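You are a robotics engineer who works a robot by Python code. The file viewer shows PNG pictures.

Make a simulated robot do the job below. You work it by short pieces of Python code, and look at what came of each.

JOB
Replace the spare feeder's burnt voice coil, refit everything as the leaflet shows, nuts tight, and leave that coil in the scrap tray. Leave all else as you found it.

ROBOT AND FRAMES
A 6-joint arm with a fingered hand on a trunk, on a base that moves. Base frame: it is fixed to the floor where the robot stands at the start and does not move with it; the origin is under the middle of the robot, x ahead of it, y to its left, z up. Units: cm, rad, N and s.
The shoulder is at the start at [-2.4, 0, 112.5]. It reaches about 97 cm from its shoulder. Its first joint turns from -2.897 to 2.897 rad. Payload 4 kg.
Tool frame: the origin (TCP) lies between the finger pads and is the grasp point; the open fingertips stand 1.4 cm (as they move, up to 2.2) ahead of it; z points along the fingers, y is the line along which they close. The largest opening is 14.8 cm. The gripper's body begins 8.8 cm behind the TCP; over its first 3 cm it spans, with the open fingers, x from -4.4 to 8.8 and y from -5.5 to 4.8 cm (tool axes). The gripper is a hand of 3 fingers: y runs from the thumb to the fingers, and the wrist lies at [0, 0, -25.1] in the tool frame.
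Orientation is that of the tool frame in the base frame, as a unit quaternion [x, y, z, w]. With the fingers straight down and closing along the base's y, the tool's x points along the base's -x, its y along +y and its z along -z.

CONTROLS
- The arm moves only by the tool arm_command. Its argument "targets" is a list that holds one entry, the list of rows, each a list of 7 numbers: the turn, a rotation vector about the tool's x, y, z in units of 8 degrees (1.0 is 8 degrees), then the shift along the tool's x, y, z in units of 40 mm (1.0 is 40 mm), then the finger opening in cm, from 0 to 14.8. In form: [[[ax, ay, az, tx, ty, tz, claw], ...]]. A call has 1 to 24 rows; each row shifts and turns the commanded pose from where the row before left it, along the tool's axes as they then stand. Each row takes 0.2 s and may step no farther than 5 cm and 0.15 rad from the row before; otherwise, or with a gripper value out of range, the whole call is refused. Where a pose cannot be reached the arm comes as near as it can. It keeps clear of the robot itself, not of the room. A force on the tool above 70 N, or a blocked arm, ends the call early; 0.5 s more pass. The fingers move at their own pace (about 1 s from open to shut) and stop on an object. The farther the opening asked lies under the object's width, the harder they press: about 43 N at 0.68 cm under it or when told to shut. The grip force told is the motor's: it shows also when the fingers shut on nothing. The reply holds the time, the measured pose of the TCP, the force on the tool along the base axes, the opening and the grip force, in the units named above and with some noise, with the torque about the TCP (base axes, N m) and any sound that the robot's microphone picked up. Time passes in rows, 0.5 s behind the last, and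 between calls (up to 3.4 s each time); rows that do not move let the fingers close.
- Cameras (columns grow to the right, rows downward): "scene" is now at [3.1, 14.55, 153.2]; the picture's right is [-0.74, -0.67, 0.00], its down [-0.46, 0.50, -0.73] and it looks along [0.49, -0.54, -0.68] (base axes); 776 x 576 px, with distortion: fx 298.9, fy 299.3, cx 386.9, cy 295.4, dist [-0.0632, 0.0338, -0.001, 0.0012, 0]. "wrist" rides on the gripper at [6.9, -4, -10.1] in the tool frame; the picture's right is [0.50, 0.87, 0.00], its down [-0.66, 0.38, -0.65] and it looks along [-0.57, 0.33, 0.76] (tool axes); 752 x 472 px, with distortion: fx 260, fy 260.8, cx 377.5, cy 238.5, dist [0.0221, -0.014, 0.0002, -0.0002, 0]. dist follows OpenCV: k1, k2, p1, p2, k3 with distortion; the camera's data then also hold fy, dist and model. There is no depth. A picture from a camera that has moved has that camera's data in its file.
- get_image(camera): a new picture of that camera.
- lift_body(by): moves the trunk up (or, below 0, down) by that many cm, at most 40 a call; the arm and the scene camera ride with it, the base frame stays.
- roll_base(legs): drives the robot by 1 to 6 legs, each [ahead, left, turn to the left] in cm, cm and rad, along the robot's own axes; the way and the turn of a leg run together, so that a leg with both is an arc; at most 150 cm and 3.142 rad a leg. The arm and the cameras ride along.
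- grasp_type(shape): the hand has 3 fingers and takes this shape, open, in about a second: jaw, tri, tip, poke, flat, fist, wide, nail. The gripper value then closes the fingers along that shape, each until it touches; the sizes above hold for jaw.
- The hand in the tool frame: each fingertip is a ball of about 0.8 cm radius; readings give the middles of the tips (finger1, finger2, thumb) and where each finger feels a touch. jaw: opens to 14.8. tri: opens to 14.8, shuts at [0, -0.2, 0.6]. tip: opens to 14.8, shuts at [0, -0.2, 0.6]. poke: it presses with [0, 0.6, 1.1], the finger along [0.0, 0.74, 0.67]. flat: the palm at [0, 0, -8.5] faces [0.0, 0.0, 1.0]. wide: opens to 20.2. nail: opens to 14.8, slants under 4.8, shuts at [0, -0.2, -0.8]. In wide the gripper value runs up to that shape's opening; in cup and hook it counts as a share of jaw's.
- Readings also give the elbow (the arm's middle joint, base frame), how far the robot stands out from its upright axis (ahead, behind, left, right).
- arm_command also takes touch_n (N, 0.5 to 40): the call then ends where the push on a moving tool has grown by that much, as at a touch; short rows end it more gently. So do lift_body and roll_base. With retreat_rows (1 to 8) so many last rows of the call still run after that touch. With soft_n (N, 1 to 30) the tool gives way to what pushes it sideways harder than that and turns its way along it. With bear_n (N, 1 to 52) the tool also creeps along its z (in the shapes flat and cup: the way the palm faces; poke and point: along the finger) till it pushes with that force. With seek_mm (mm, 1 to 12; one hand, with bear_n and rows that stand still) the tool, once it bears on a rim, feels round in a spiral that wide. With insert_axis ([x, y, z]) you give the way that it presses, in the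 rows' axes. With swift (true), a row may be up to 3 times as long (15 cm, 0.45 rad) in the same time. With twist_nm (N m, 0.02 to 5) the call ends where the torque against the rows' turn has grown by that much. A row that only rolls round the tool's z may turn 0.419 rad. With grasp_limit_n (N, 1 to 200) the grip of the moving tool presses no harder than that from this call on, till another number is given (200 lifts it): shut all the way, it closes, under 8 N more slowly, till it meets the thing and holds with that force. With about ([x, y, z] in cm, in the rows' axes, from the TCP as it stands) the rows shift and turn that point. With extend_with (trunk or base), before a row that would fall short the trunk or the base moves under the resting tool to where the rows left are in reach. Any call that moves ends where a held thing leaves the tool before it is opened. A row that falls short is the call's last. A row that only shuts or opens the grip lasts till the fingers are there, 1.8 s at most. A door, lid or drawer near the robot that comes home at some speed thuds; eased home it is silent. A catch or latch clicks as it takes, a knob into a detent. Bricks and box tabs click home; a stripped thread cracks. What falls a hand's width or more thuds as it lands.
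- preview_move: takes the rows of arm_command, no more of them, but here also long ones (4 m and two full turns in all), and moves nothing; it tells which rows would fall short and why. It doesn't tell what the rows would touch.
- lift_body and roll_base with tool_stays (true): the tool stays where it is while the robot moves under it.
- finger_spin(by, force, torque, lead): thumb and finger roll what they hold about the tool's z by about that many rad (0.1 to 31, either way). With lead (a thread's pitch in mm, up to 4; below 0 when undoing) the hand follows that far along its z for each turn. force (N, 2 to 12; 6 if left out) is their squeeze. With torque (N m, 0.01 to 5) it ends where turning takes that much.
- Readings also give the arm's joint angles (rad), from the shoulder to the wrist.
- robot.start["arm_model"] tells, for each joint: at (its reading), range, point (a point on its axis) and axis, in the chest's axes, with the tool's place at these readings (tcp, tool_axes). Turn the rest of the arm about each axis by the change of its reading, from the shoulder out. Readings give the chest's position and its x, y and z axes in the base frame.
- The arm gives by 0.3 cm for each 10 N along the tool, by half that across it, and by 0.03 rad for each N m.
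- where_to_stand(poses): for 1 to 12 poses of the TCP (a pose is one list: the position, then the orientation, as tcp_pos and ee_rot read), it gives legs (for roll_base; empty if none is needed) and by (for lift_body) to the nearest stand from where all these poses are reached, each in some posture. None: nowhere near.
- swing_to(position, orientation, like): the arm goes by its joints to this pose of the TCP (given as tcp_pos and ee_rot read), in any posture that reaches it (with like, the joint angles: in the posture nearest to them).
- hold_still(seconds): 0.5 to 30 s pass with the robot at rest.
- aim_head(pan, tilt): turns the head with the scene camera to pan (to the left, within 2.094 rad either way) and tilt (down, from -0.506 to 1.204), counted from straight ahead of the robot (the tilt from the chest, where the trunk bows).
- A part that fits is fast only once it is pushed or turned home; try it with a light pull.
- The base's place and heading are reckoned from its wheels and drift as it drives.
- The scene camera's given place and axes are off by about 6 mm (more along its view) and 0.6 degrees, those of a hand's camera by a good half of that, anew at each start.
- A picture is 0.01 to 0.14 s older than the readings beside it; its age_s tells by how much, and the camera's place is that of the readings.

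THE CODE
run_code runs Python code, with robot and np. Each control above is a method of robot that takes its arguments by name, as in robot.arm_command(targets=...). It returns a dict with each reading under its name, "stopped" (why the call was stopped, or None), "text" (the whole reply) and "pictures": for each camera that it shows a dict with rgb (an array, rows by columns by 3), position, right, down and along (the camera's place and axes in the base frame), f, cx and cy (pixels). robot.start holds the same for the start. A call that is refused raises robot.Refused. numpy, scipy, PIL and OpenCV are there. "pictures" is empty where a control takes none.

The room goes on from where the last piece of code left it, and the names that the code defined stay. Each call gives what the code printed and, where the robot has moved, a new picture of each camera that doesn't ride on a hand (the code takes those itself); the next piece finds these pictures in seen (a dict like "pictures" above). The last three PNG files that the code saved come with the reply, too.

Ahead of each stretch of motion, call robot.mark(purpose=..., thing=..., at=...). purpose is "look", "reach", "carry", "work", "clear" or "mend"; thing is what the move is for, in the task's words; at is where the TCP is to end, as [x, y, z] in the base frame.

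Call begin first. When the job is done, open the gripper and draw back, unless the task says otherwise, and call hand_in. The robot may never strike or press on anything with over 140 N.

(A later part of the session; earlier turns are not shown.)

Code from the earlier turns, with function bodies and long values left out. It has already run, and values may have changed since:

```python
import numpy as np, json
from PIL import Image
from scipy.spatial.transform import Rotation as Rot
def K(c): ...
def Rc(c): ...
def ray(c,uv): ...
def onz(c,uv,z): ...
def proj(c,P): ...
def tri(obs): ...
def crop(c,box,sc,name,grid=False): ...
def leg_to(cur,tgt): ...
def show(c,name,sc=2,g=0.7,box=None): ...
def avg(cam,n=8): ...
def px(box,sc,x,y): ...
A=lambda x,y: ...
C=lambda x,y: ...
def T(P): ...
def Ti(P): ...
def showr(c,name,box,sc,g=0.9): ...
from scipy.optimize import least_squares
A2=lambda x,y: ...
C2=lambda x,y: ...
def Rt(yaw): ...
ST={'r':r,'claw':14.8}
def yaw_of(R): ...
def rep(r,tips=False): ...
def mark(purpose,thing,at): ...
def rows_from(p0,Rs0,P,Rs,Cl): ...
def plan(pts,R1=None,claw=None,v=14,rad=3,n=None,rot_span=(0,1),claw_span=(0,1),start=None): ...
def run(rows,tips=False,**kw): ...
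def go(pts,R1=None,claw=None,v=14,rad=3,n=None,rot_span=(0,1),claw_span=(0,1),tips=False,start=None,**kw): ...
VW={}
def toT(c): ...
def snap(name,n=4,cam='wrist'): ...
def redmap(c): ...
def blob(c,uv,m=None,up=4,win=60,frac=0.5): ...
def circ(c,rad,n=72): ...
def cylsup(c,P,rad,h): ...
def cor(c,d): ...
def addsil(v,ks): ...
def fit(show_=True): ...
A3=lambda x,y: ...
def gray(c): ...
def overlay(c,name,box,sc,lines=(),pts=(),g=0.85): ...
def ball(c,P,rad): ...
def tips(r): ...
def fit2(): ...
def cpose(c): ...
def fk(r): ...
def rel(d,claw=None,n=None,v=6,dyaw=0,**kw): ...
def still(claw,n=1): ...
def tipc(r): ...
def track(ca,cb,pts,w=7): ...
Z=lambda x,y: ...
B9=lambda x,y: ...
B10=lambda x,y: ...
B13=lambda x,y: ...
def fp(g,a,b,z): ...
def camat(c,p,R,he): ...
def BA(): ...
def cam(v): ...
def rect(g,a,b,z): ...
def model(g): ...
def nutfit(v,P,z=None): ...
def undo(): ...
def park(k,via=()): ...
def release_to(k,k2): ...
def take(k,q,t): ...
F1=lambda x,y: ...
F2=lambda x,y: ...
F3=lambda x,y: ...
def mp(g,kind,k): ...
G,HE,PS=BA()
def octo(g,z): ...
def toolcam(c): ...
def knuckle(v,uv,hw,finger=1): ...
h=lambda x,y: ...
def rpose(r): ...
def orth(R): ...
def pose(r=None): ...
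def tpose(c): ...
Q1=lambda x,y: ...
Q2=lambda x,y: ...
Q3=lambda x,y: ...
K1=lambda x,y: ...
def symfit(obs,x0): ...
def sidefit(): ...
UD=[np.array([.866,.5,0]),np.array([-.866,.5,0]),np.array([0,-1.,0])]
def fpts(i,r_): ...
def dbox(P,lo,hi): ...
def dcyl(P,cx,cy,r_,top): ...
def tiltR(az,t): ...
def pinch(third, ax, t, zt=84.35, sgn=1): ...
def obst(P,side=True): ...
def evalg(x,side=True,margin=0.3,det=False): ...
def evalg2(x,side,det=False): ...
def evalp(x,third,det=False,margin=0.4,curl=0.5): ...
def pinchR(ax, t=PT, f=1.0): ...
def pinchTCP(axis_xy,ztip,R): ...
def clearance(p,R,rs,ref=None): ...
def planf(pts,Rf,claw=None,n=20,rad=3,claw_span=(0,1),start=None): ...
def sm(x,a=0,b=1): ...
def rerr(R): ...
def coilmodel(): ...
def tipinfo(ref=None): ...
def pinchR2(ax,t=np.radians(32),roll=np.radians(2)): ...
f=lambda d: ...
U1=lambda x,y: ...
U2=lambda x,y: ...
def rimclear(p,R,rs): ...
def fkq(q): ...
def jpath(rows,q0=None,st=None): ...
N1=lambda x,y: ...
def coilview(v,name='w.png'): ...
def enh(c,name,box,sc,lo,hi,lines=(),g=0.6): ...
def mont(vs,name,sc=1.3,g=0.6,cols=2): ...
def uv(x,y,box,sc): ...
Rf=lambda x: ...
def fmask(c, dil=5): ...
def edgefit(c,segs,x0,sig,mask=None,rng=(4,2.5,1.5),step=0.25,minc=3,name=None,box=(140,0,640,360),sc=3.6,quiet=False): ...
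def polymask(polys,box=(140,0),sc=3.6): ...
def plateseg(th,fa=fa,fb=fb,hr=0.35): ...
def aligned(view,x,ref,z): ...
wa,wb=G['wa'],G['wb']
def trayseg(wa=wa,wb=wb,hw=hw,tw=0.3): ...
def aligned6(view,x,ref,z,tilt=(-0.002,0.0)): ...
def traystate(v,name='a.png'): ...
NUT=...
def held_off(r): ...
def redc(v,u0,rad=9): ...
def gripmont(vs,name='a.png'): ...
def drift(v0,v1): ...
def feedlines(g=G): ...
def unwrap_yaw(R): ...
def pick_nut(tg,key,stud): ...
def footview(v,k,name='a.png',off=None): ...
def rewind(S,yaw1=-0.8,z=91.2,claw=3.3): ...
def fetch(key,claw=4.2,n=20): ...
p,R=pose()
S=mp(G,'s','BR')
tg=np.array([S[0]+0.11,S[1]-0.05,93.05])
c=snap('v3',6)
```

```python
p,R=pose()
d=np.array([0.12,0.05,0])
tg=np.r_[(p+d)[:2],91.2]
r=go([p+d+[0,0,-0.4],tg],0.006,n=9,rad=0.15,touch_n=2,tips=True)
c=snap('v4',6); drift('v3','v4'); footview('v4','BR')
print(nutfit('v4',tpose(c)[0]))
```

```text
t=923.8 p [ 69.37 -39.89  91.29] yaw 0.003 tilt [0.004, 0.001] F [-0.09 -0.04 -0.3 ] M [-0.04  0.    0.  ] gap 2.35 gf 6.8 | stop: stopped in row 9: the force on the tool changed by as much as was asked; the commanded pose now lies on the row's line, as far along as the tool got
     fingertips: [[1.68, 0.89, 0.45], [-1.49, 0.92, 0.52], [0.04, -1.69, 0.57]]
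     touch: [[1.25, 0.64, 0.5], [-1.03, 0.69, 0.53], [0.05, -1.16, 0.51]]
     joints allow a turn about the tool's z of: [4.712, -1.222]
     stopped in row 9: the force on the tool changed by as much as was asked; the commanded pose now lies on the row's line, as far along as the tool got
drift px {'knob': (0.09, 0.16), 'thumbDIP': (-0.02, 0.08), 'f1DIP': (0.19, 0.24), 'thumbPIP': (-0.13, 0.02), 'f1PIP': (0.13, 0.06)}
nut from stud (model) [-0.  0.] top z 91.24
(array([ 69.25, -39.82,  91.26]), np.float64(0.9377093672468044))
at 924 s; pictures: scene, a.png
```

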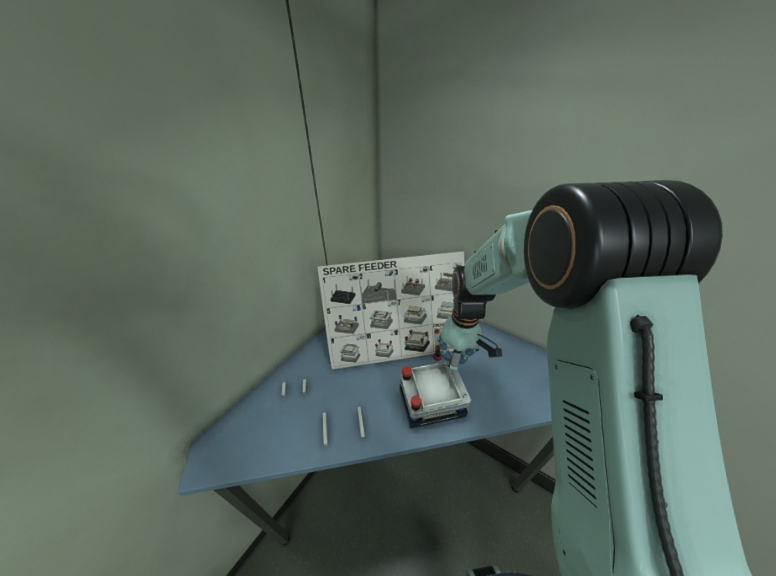

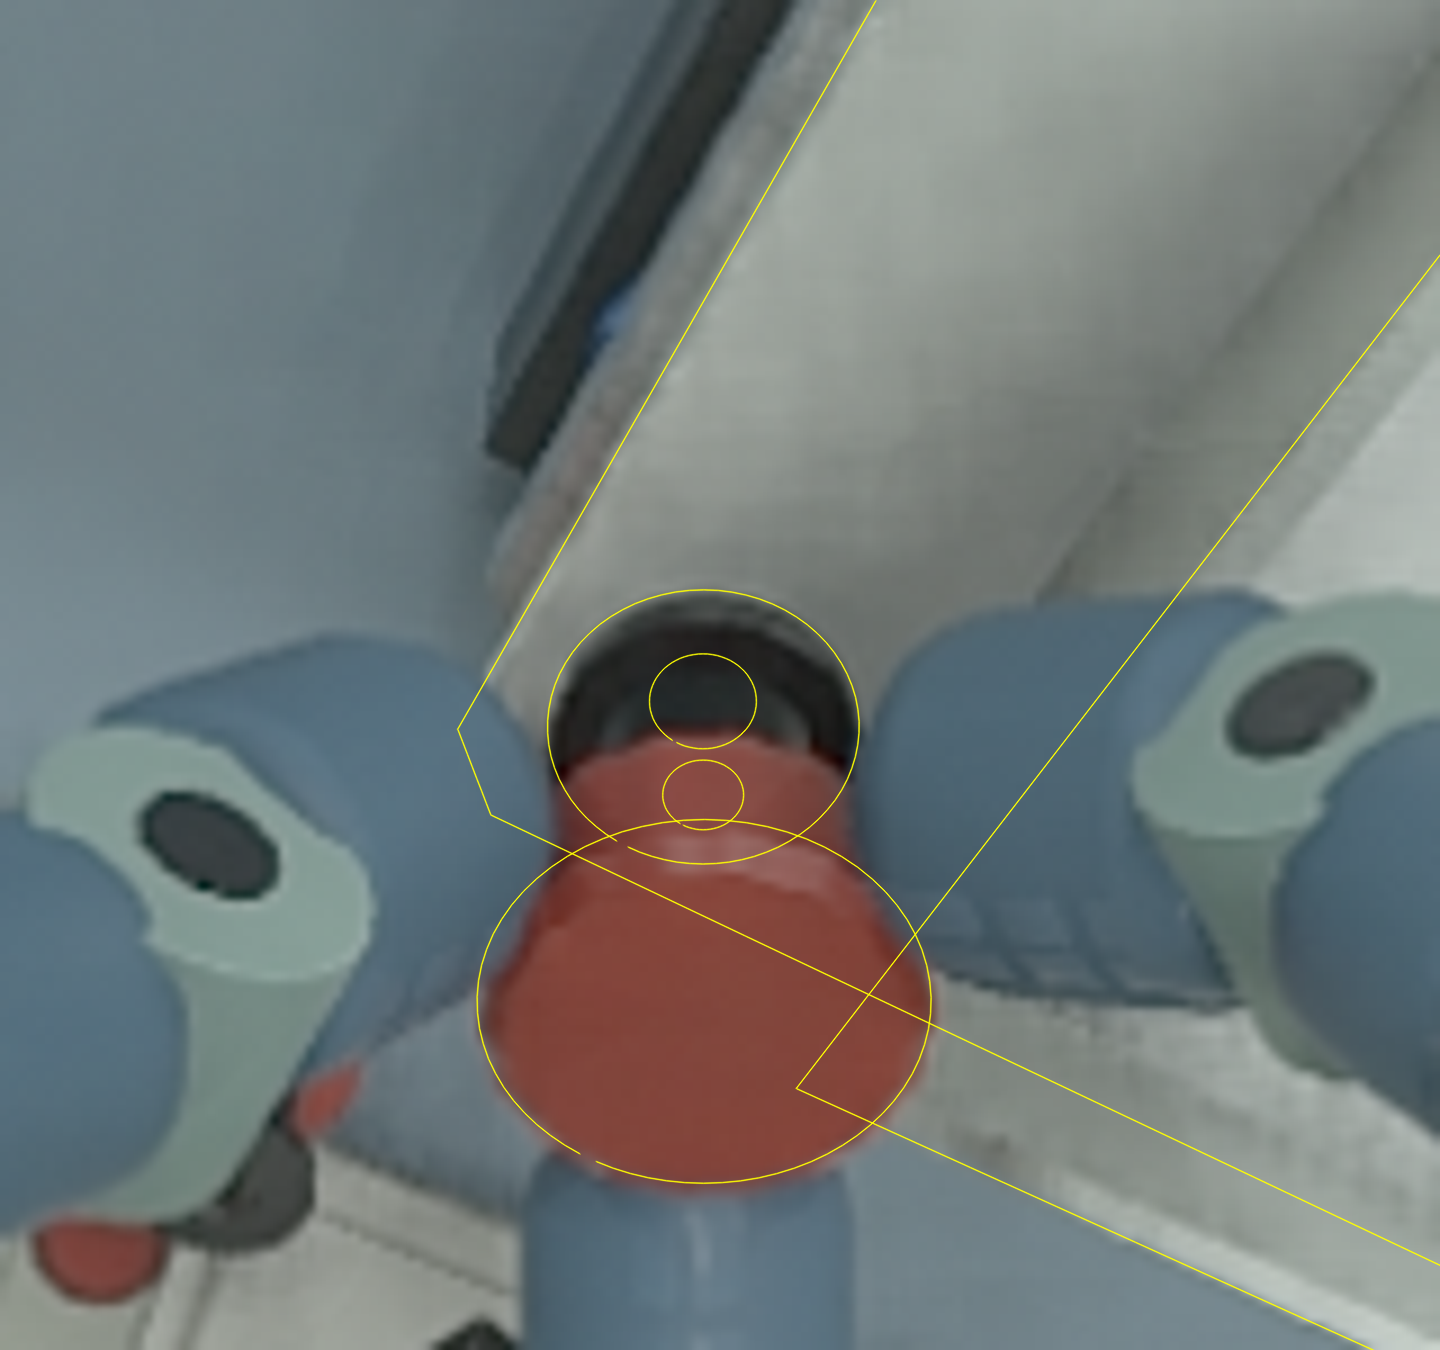

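```python
mark('work','red thumb nut',[S[0],S[1],91.0])
r=go([[S[0]+0.02,S[1]-0.01,91.38]],0.004,3.2,n=3,claw_span=(0,0.3),grasp_limit_n=15)
r=rep(robot.finger_spin(by=31,force=10,torque=0.25,lead=0.8),True)
ST['claw']=r['finger_gap']; tot=r['fingers rolled']
c=snap('v5',6); print(nutfit('v5',np.r_[S[:2],91.0]))
if not r['stopped']:
    r=rewind(S,yaw1=-1.1)
    r=rep(robot.finger_spin(by=14,force=10,torque=0.25,lead=0.8),True); tot+=r['fingers rolled']
    ST['claw']=r['finger_gap']
c=snap('v6',6); print(tot,nutfit('v6',np.r_[S[:2],91.0])); show(c,'a.png',2,0.7)
```

```text
t=924.9 p [ 69.25 -39.89  91.38] yaw 0.002 tilt [0.004, 0.001] F [ 0.19  0.31 -0.7 ] M [0.05 0.01 0.01] gap 3.24 gf 0.1 | stop: None
     joints allow a turn about the tool's z of: [4.712, -1.222]
t=993.2 p [ 69.24 -39.88  91.1 ] yaw 1.910 tilt [-0.006, -0.004] F [-0.49  0.11 -0.3 ] M [ 0.02 -0.02  0.02] gap 5.26 gf 0.1 | stop: None
     mean force: [-0.05, 0.01, -0.56]
     fingertips: [[2.9, 1.72, 0.57], [-2.89, 1.71, 0.5], [0.01, -3.43, 0.58]]
     fingers rolled: 20.071
     strokes: 7
(array([ 69.28, -39.93,  90.97]), np.float64(0.3873311283040642))
t=996.0 p [ 69.14 -39.79  91.15] yaw -1.100 tilt [-0.0, 0.002] F [0.24 0.44 0.6 ] M [ 0.01 -0.02  0.01] gap 3.33 gf 0.1 | stop: None
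     joints allow a turn about the tool's z of: [3.665, -2.269]
t=1041.0 p [ 69.17 -40.03  90.98] yaw -3.123 tilt [0.014, 0.012] F [-0.27  1.31 -1.8 ] M [ 0.05 -0.01 -0.01] gap 2.64 gf 0.0 | stop: the twist at the wrist rose to the torque asked for
     mean force: [0.77, -0.05, 0.24]
     fingertips: [[1.76, 0.58, 0.33], [-1.17, 1.29, 0.47], [0.06, -2.1, 0.5]]
     touch: [-, -, [-0.01, -1.37, 0.47]]
     fingers rolled: 8.308
     strokes: 6
     stopped: the twist at the wrist rose to the torque asked for
28.379 (array([ 69.22, -39.81,  90.84]), np.float64(1.0667930016126261))
at 1041 s; pictures: scene, a.png
```

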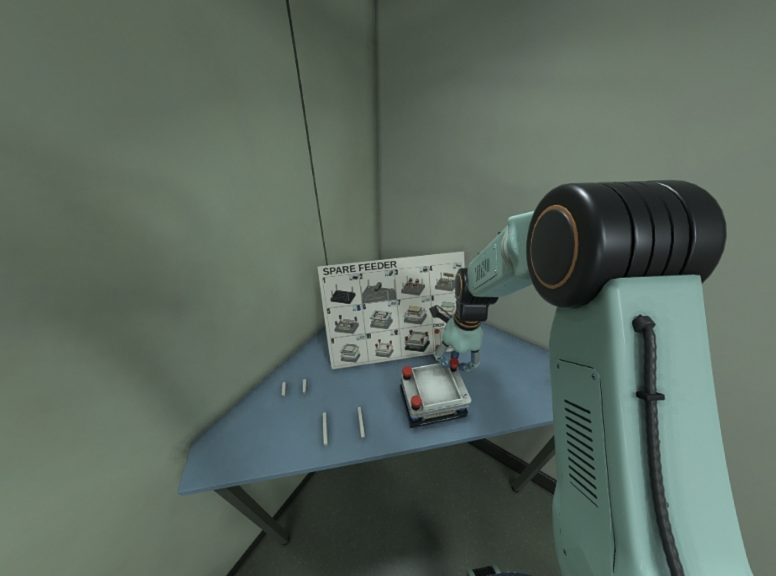

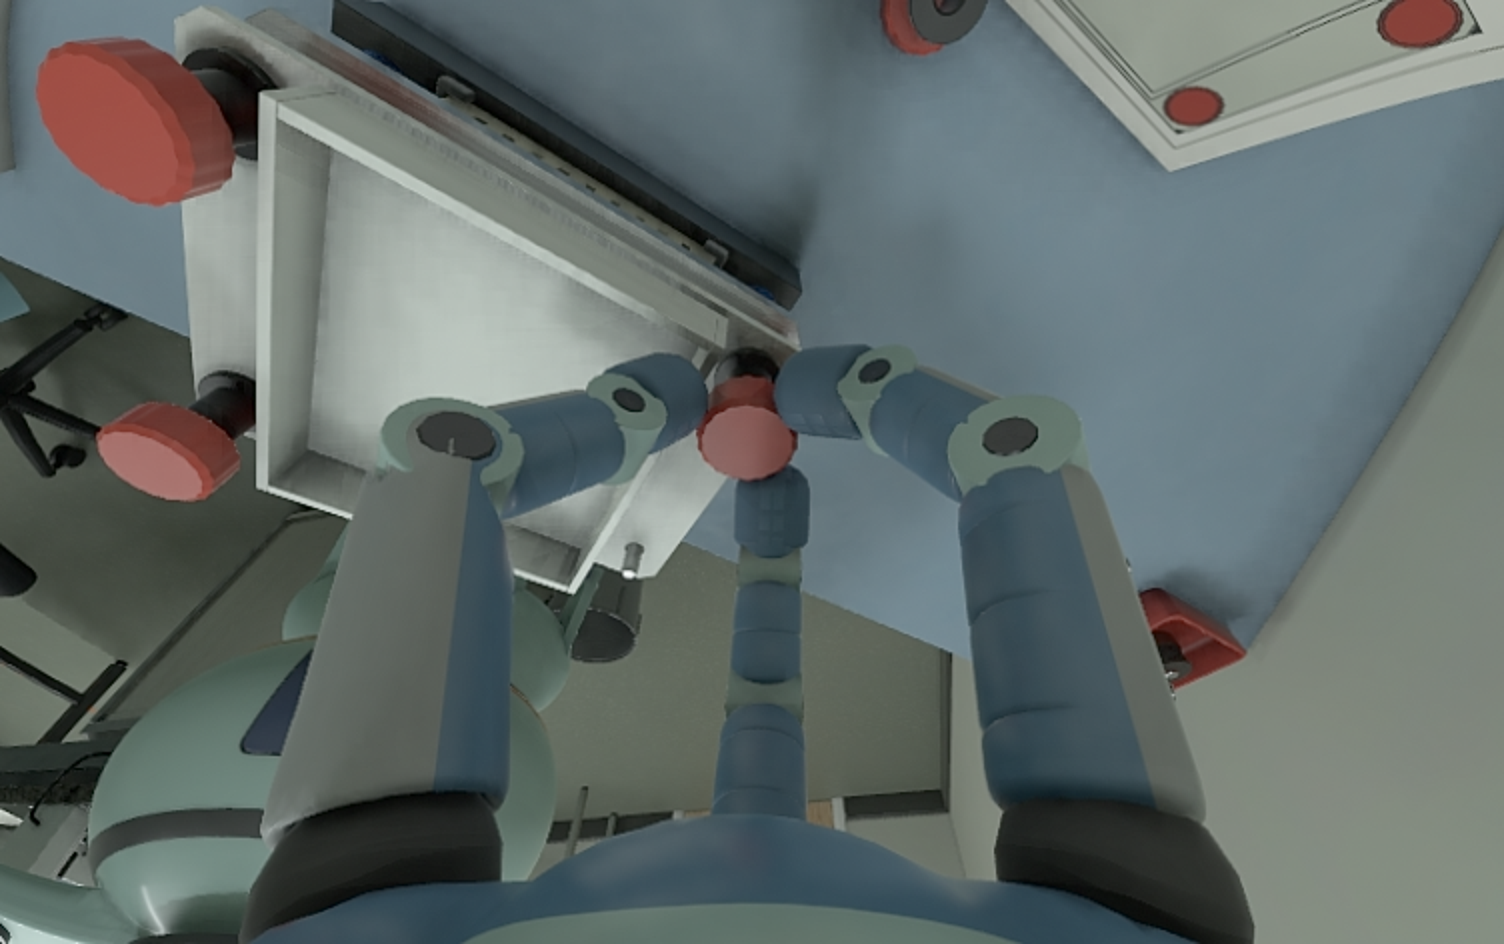

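```python
obs=[(cam('k3'),px((275,155),16,462,640)),(cam('k7'),uv(367,343,(0,0),2)),(cam('m6'),uv(1257,428,(0,0),2)),(cam('v1'),uv(910,584,(0,0),2))]
P,e=tri(obs); print(P,e)
FN=P.copy()
def nutlines(top,d,rn=0.55):
    d=np.array(d,float); d/=np.linalg.norm(d); a=np.cross(d,[1,0,0] if abs(d[0])<.9 else [0,1,0]); a/=np.linalg.norm(a); b=np.cross(d,a); th=np.linspace(0,2*np.pi,41)[:,None]
    ring=lambda s,r:np.array(top)+s*d+r*(np.cos(th)*a+np.sin(th)*b)
    return [ring(0.12,1.24),ring(0.9,1.24),ring(1.0,rn),ring(3.1,1.0),ring(3.1,0.3)]
ims=[]
for v in ['k3','k7','m6','v1']:
    c=cam(v); u=proj(c,FN-[0,0,1.6])[0].round().astype(int); box=(u[0]-32,u[1]-32,u[0]+32,u[1]+32)
    overlay(c,'t.png',box,12,nutlines([FN[0],FN[1],FN[2]-3.1],[0,0,1]),g=0.55); ims.append(np.array(Image.open('t.png')))
Image.fromarray(np.vstack([np.hstack(ims[:2]),np.hstack(ims[2:])])).save('t.png')
# the leaflet's plane from its red dots, seen from several places
o=[(cam('k3'),redc('k3',(521/2.4,407/2.4),13)),(cam('k7'),redc('k7',(149/2,282/2),16)),(cam('v6'),redc('v6',(1193/2,106/2),18)),(cam('m6'),redc('m6',(1257/2,526/2),12))]; D1,e1=tri(o)
o=[(cam('k3'),redc('k3',(454/2.4,516/2.4),14)),(cam('k7'),redc('k7',(58/2,388/2),18)),(cam('v1'),redc('v1',(656/2,669/2),15)),(cam('m6'),redc('m6',(1389/2,583/2),14))]; D2,e2=tri(o)
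o=[(cam('v1'),redc('v1',(834/2,721/2),14)),(cam('k7'),redc('k7',(290/2,469/2),15)),(cam('m6'),redc('m6',(1466/2,462/2),17))]; D3,e3=tri(o)
print(D1,e1,'\n',D2,e2,'\n',D3,e3)
LN=np.cross(D2-D1,D3-D2); LN/=np.linalg.norm(LN); LN*=-np.sign(LN[0]); print('normal',LN,'nut axis from the plane at z=81,82,83',[(np.r_[FN[:2],z]-D1)@LN for z in(81,82,83)])
```

```text
[ 79.02 -40.06  82.98] [array([1.4, 0.2]), array([-0.8, -0.1]), array([0.1, 0.5]), array([-1. , -0.3])]
[ 81.26 -48.29  81.99] [array([1. , 0.1]), array([-0.3,  0. ]), array([1.4, 1.4]), array([ 0.1, -0.6])] 
 [ 83.65 -48.23  86.56] [array([1.8, 0.2]), array([-1.3,  0. ]), array([-0.9, -0.2]), array([-0. ,  0.2])] 
 [ 83.76 -40.69  86.56] [array([ 0., -0.]), array([-0.2,  0.3]), array([-0.4, -0.1])]
normal [-0.89  0.01  0.46] nut axis from the plane at z=81,82,83 [np.float64(1.6393541884299534), np.float64(2.102074475220181), np.float64(2.564794762010409)]
at 1041 s; pictures: t.png
```

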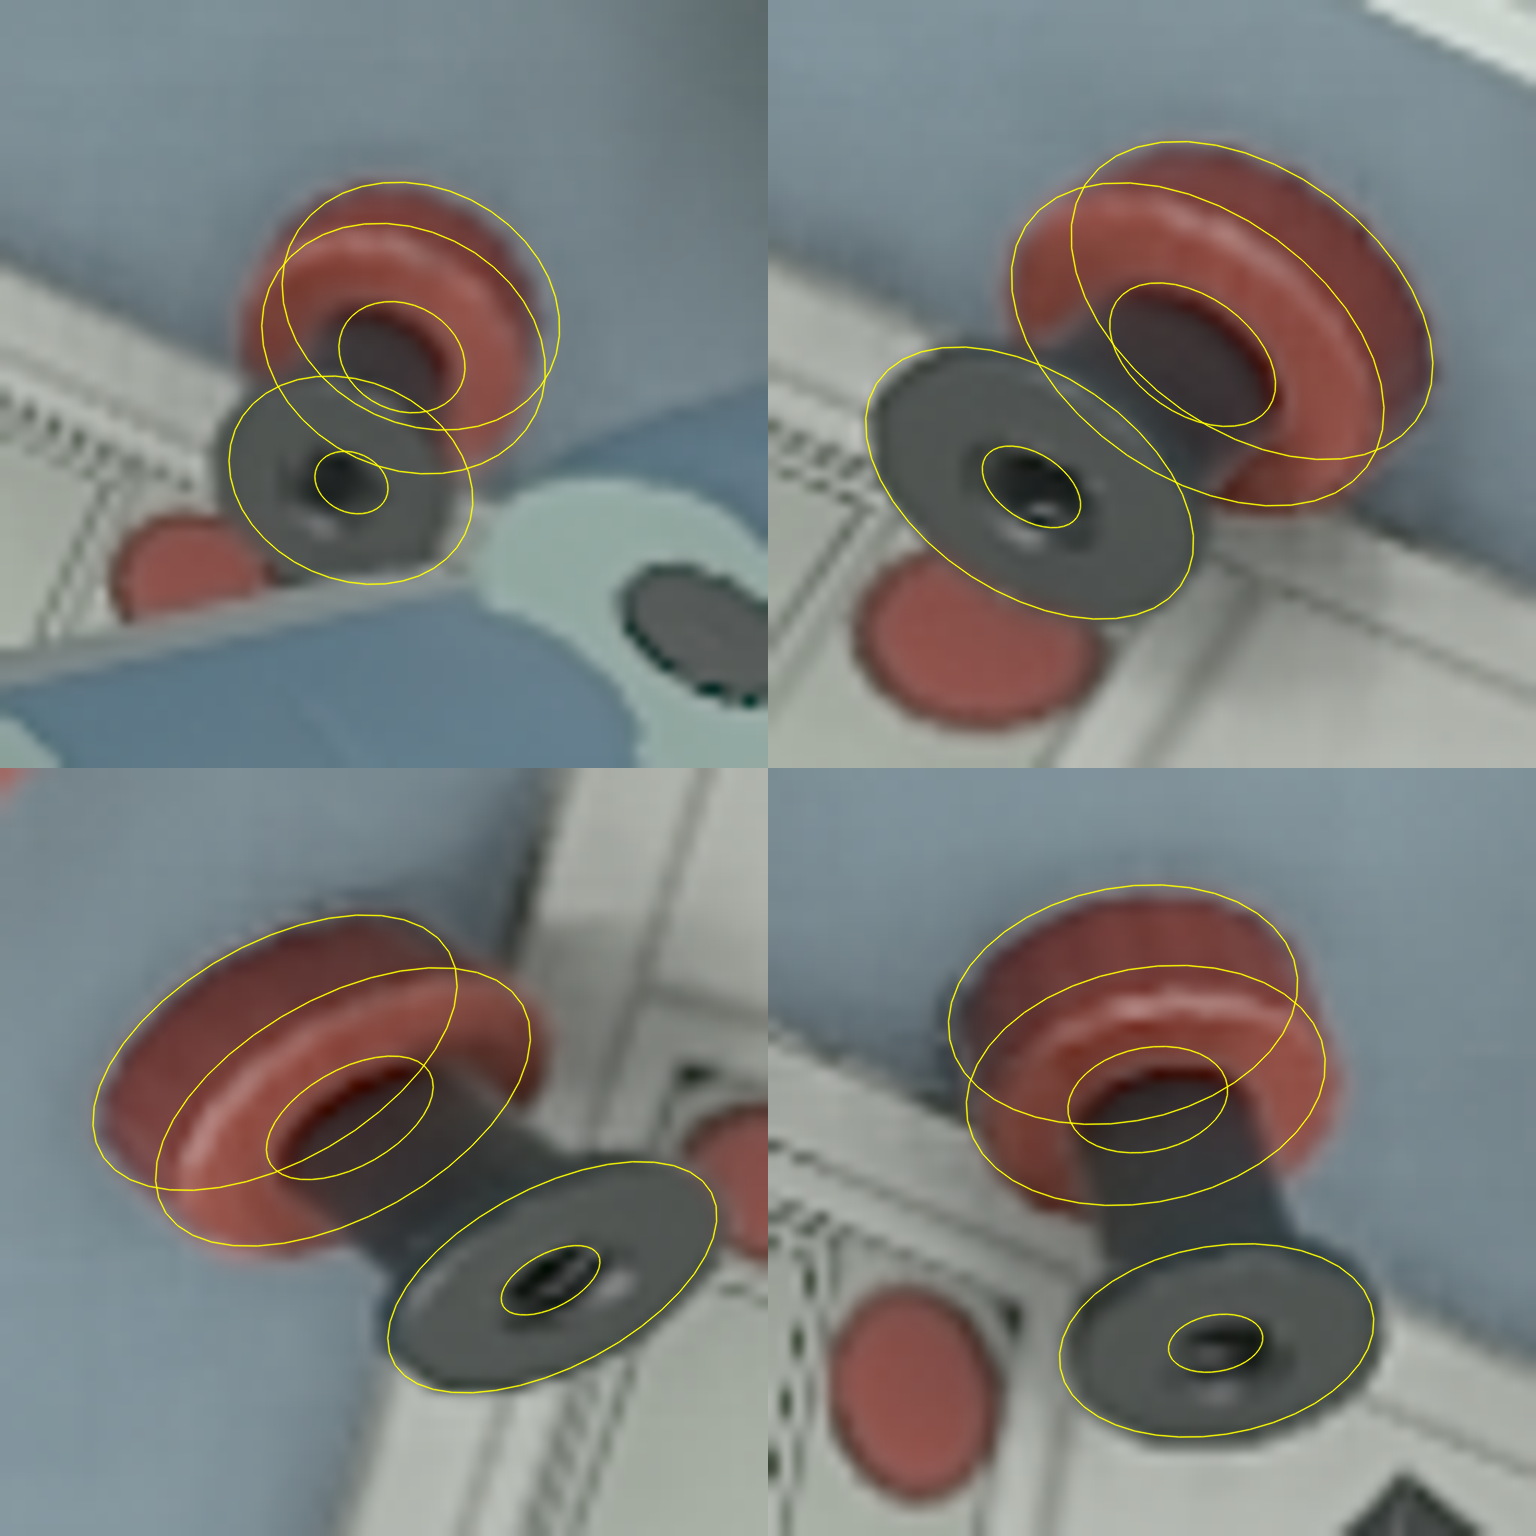

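```python
c=cam('v6'); Ws=[onz(c,uv(x,y,(0,0),2),80.0) for x,y in [(1256,640),(1400,410),(1500,240)]]; print([(w.round(1).tolist(),round(w[0]-w[1],1)) for w in Ws])
print('front edge',[onz(c,uv(x,y,(0,0),2),80.0).round(1).tolist() for x,y in [(960,655),(700,548),(10,262)]])
FN=np.array([79.0,-40.08,80.0])
def handpts(r_):
    """spheres (tool frame): x,y,z,radius"""
    out=[]
    for i in range(3):
        P=fpts(i,r_ if np.isscalar(r_) else r_[i]); rad=np.r_[np.linspace(.8,.9,7),np.linspace(.95,1.15,6)]
        b=UD[i]*3.4+[0,0,-9.5]; P=np.r_[P,np.linspace(P[-1],b,6)[1:]]; rad=np.r_[rad,[1.2]*5]; out.append(np.c_[P,rad])
    th=np.linspace(0,2*np.pi,24,endpoint=False)
    for z,r0 in[(-9,4.5),(-11,4.6),(-13.5,4.6),(-18,4.3),(-22,5.5),(-27,6)]: out.append(np.c_[r0*np.cos(th),r0*np.sin(th),0*th+z,0*th+.3])
    out.append(np.array([[x,y,z,.2] for x in(5,7,8.7) for y in(-5.5,-4,-2) for z in(-8.8,-11,-13)]))
    return np.concatenate(out)
def boxd(P,lo,hi):
    q=np.maximum(np.array(lo)-P,P-np.array(hi)); return np.linalg.norm(np.maximum(q,0),axis=1)+np.minimum(q.max(1),0)
def scene_clear(p,R,r_,show_all=False):
    Hh=handpts(r_); P=Hh[:,:3]@R.T+p; rad=Hh[:,3]; cx,cy=G['cx'],G['cy']
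    d={'table':P[:,2]-80.0,'plates':boxd(P,(cx-5.7,cy-7.52,80),(cx+5.7,cy+7.52,87.8)),'wall':boxd(P,(cx-wa,cy-wb,87),(cx+wa,cy+wb,89.57)),
       'leaflet':np.where(P[:,1]>-52,(P-D1)@LN,99),'room':(149.5-(P[:,0]-P[:,1]))/1.414,'scrap':boxd(P,(56.5,-79,80),(67,-71,82.5))}
    for k in('BR','FL','BL'):
        s=mp(G,'s',k); q=np.c_[np.hypot(P[:,0]-s[0],P[:,1]-s[1])-1.24,np.abs(P[:,2]-89.35)-1.56]; d[k]=np.linalg.norm(np.maximum(q,0),axis=1)+np.minimum(q.max(1),0)
    return {k:round(float((v-rad).min()),2) for k,v in d.items() if show_all or (v-rad).min()<3 or k=='room'}
dg=np.radians
def tcp_for(pt,R,q=(0,0,0.55)): return np.array(pt,float)-R@np.array(q)
Rp=tiltR(np.pi,dg(7))@Rt(dg(-90)); Pp=tcp_for([FN[0],FN[1],82.1],Rp); print('pick',Pp,scene_clear(Pp,Rp,2.15),scene_clear(Pp+[0,0,3],Rp,2.15))
for azd,pt in[(270,(63,-50.5)),(260,(64,-50.5)),(250,(66,-51))]:
    Rl=tiltR(dg(azd),dg(58))@Rt(dg(azd-450)); Pl=tcp_for([*pt,81.96],Rl); print('lay',azd,Pl,scene_clear(Pl,Rl,2.2))
SF=mp(G,'s','FR')
for azd in(270,260,250):
    Rs=tiltR(dg(azd),dg(78.6))@Rt(dg(azd-450)); Ps=tcp_for([SF[0],SF[1],88.5+1.2],Rs,(0,0.8,0.55)); print('stud',azd,Ps,scene_clear(Ps,Rs,1.65),scene_clear(Ps,Rs,2.1))
    st=(Pp,Rp)
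def ik(p,R,q0):
    idx=[0,1,3,4,5,6]; q=np.array(q0,float)
    def f(x):
        qq=q.copy(); qq[idx]=x; a,B=fkq(qq); return np.r_[a-p,30*Rot.from_matrix(B@R.T).as_rotvec()]
    s=least_squares(f,q[idx]); q[idx]=s.x; return q,np.abs(s.fun).max()
q=np.array(ST['r']['joint angles']); print('now',q)
q1,e=ik(Pp,Rp,q); print('pick',q1,e)
for azd in(270,260,250):
    q=q1
    for x in np.linspace(0,1,7)[1:]:
        Rl=tiltR(dg(azd),dg(58*x))@Rt(dg(-90+(azd-360)*x)); q,e=ik(Pp+(tcp_for([64,-50.5,81.96],Rl)-Pp)*x,Rl,q)
    print('lay',azd,q,e); Rs=tiltR(dg(azd),dg(78.6))@Rt(dg(azd-450)); print('stud',ik(tcp_for([SF[0],SF[1],89.7],Rs,(0,0.8,0.55)),Rs,q))
```

```text
[([66.2, -83.0, 80.0], np.float64(149.2)), ([80.1, -69.4, 80.0], np.float64(149.5)), ([86.1, -63.9, 80.0], np.float64(150.0))]
front edge [[54.0, -66.7, 80.0], [54.3, -45.2, 80.0], [54.8, -13.7, 80.0]]
pick [ 78.93 -40.08  82.65] {'table': 0.99, 'plates': 1.27, 'wall': 2.01, 'leaflet': 0.41, 'room': 15.86, 'BR': 1.77} {'plates': 1.58, 'wall': 1.96, 'leaflet': 1.79, 'room': 15.86, 'BR': 1.51}
lay 270 [ 63.   -50.97  82.25] {'table': 0.13, 'room': 3.84}
lay 260 [ 63.92 -50.96  82.25] {'table': 0.13, 'room': 5.83}
lay 250 [ 65.84 -51.44  82.25] {'table': 0.13, 'room': 7.21}
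stud 270 [ 60.85 -40.26  90.59] {'plates': 0.36, 'wall': 0.6, 'room': 10.89} {'plates': 0.22, 'wall': 0.64, 'room': 10.89}
stud 260 [ 60.79 -40.25  90.59] {'plates': 0.5, 'wall': 0.36, 'room': 13.87} {'plates': 0.39, 'wall': 0.43, 'room': 13.87}
stud 250 [ 60.72 -40.23  90.59] {'plates': 0.65, 'wall': 0.12, 'room': 17.41} {'plates': 0.55, 'wall': 0.12, 'room': 17.41}
now [0.15 0.5  0.   1.83 0.06 0.67 1.35]
pick [ 0.13  0.79  0.    1.54  0.06  0.56 -0.18] 1.4210854715202004e-14
lay 270 [0.7  1.13 0.   1.3  0.76 1.5  0.4 ] 1.9049965696368307e-14
stud (array([0.64, 1.  , 0.  , 1.63, 0.94, 1.68, 0.28]), np.float64(5.968558980384842e-13))
lay 260 [0.74 1.07 0.   1.45 0.88 1.39 0.4 ] 1.4210854715202004e-14
stud (array([0.68, 0.96, 0.  , 1.77, 1.06, 1.6 , 0.23]), np.float64(1.6271428648906294e-12))
lay 250 [0.77 1.03 0.   1.59 1.02 1.3  0.37] 1.4210854715202004e-14
stud (array([0.72, 0.93, 0.  , 1.9 , 1.19, 1.53, 0.16]), np.float64(8.618883384770015e-12))
at 1041 s; pictures: none, as the robot has not moved
```

```python
def pathclear(rows,start=None,skip=0):
    p,R=start or pose(); best={}
    for i,r_ in enumerate(rows):
        for _ in range(2):
            p=p+R@np.array(r_[3:6])*2; R=R@Rot.from_rotvec(np.array(r_[:3])*np.radians(4)).as_matrix()
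            if i<skip: continue
            for k,v in scene_clear(p,R,max(1.35,(r_[6]+1.6)/2),True).items():
                if v<best.get(k,(9,0))[0]: best[k]=(v,i)
    return {k:v for k,v in best.items() if v[0]<6}
p,R=pose(); y0=unwrap_yaw(R)
pre=Pp+[-0.35,0,2.9]
Rf=lambda x:tiltR(np.pi,dg(7)*sm(x,0.5,1))@Rt(y0+(dg(-90)-y0)*sm(x,0.12,0.75))
ST['claw']=3.6
rows=still(3.6,1)+planf([[p[0],p[1],94.3],[78.0,-40.08,94.0],pre],Rf,2.8,n=18,rad=2.0,claw_span=(0.4,0.8))
print(pathclear(rows,skip=4), max(np.linalg.norm(r_[:3])*dg(8) for r_ in rows))
print(robot.preview_move(targets=[rows])['text'])
```

```text
{'plates': (1.22, 18), 'wall': (1.45, 18), 'BR': (1.07, 4), 'BL': (4.08, 18), 'leaflet': (2.03, 18), 'table': (3.89, 18)} 0.1825101015046994
every row is in reach
fingertips at the last pose, as now bent (base frame): [[55.9, -68.0, 85.3], [55.5, -71.0, 85.3], [52.9, -68.5, 84.8]]
at 1041 s; pictures: scene
```

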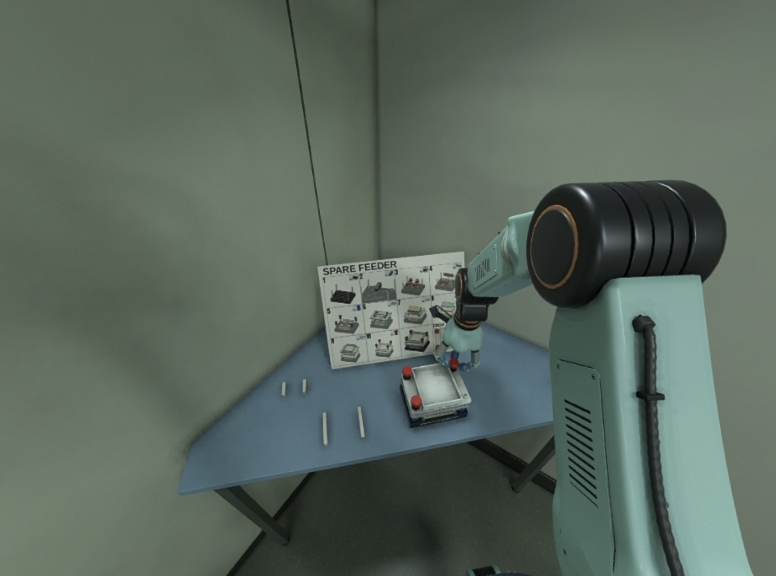

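```python
pre=Pp+[-0.05,0,2.6]
rows=still(3.6,1)+planf([[p[0],p[1],94.3],[78.6,-40.08,94.0],pre],Rf,2.8,n=19,rad=2.0,claw_span=(0.4,0.8))
print(pathclear(rows,skip=4))
mark('mend','fallen red thumb nut',pre)
r=run(rows,swift=True,tips=True)
c=snap('f1',6); show(c,'a.png',2,0.7)
overlay(cam('f1'),'b.png',(320,140,440,250),12,nutlines([FN[0],FN[1],80.0],[0,0,1]),g=0.55)
```

```text
{'plates': (1.37, 19), 'wall': (1.72, 19), 'BR': (0.98, 4), 'BL': (4.05, 19), 'leaflet': (1.63, 19), 'table': (3.59, 19)}
t=1045.5 p [ 78.91 -40.11  85.36] yaw -1.569 tilt [0.118, -0.004] F [-0.13  0.27  0.2 ] M [0.01 0.02 0.02] gap 2.73 gf 0.1 | stop: None
     fingertips: [[1.82, 1.09, 0.6], [-1.89, 1.14, 0.67], [0.01, -2.2, 0.6]]
     joints allow a turn about the tool's z of: [3.142, -2.793]
at 1046 s; pictures: scene, a.png, b.png
```

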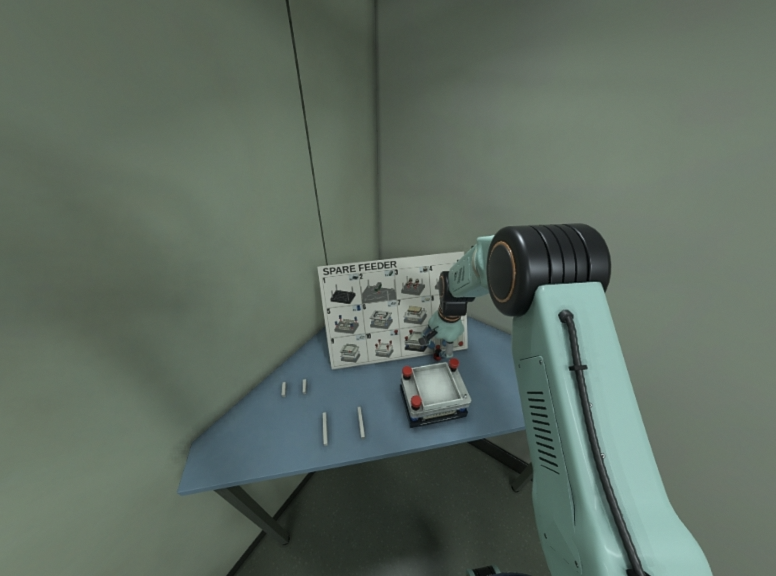

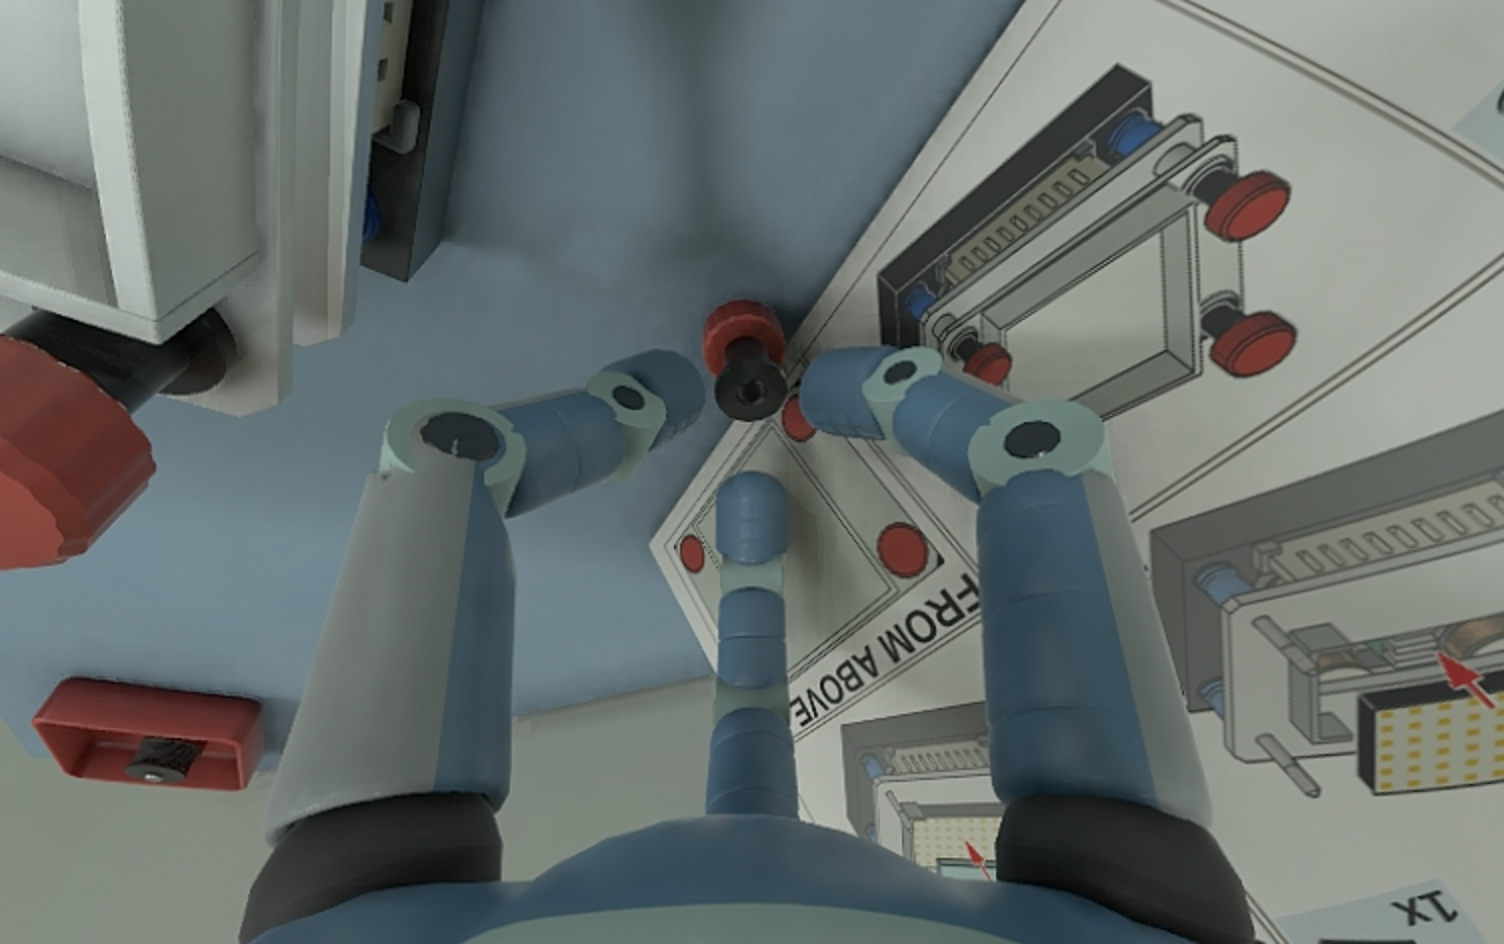

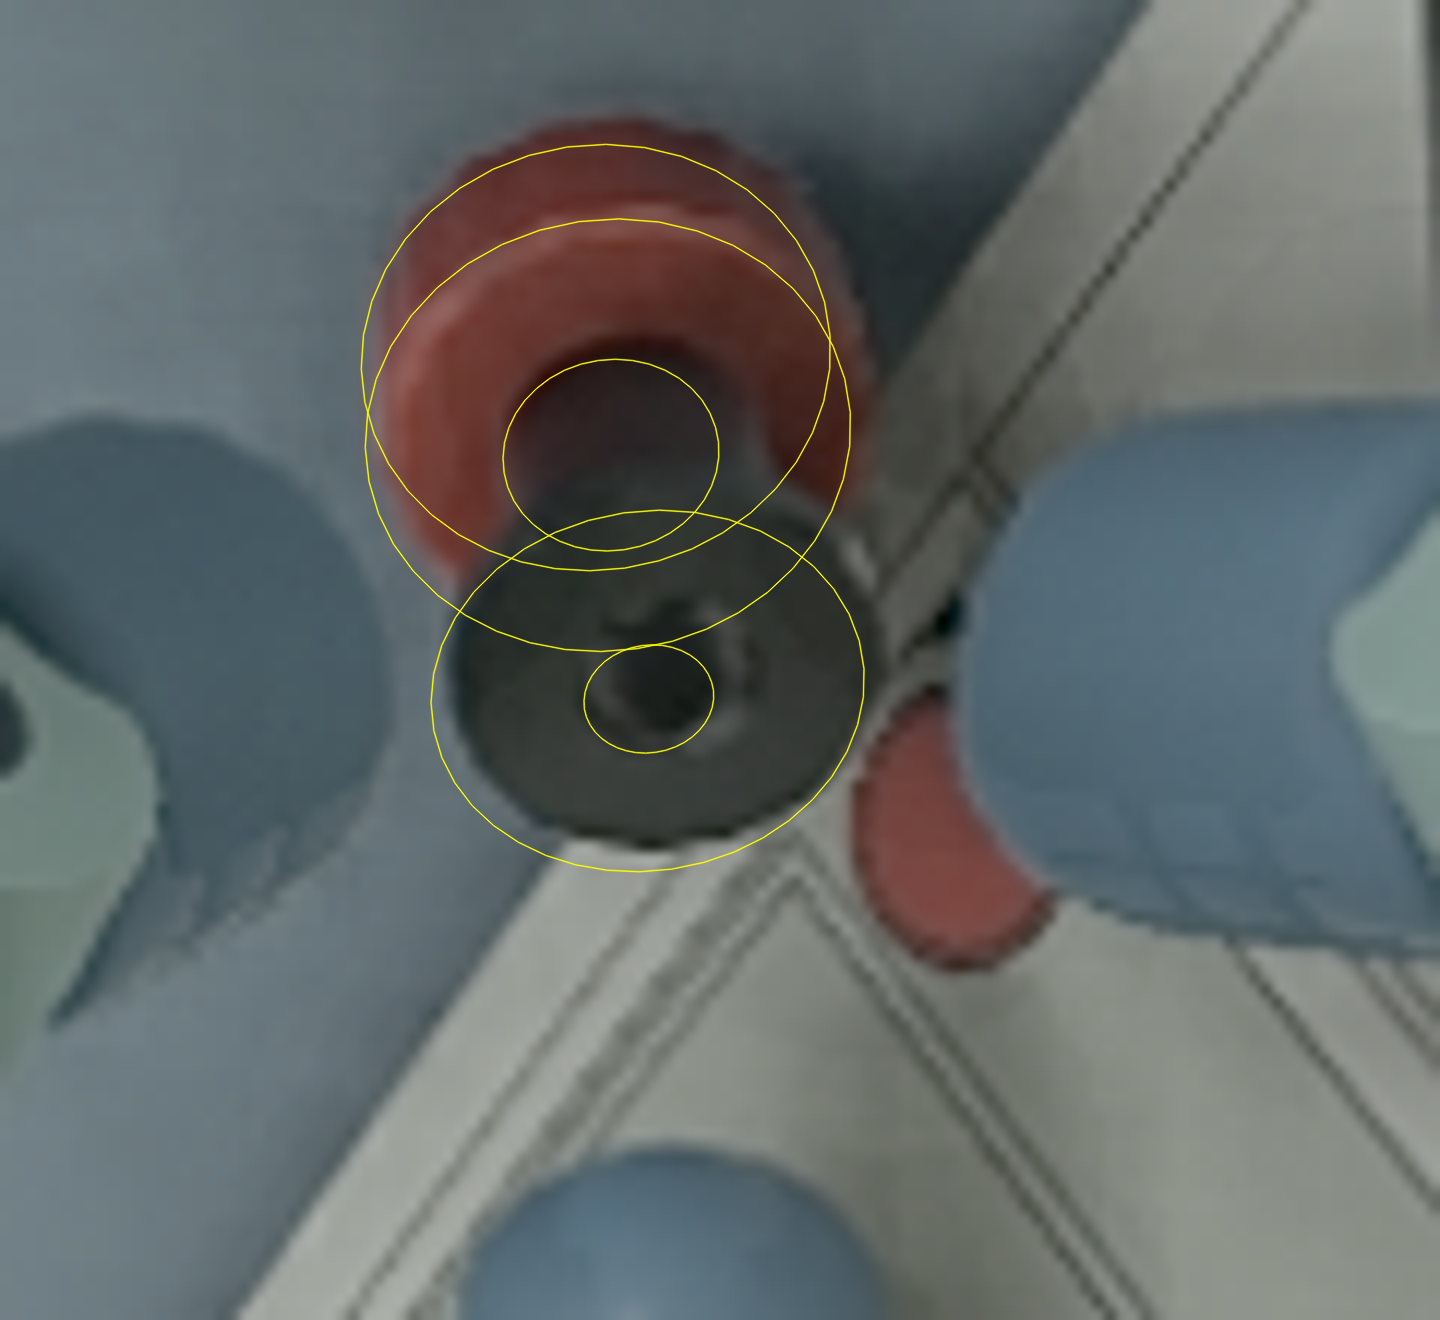

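```python
c=cam('f1'); Pf=onz(c,px((320,140),12,666,668),83.08); pv,Rv=tpose(VW['f1']); print(Pf,pv)
p,R=pose()
tg=tcp_for([Pf[0],Pf[1],82.1],Rp)+(p-pv); print(tg)
mark('mend','fallen red thumb nut',tg)
r=go([np.r_[tg[:2],84.7],tg],Rp,2.8,n=8,rad=0.2,touch_n=3,tips=True)
c=snap('f2',6)
overlay(cam('f2'),'b.png',(310,150,450,270),10,nutlines([Pf[0],Pf[1],80.0],[0,0,1]),g=0.55)
```

```text
[ 78.99 -39.9   83.08] [ 78.91 -40.13  85.37]
[ 78.92 -39.89  82.63]
t=1047.4 p [ 78.96 -39.98  82.6 ] yaw -1.570 tilt [0.128, 0.003] F [-0.28 -0.35  0.1 ] M [-0.03 -0.01  0.01] gap 2.73 gf 0.1 | stop: None
     fingertips: [[1.82, 1.09, 0.6], [-1.89, 1.14, 0.67], [0.01, -2.2, 0.6]]
     joints allow a turn about the tool's z of: [3.142, -2.793]
at 1047 s; pictures: scene, b.png
```

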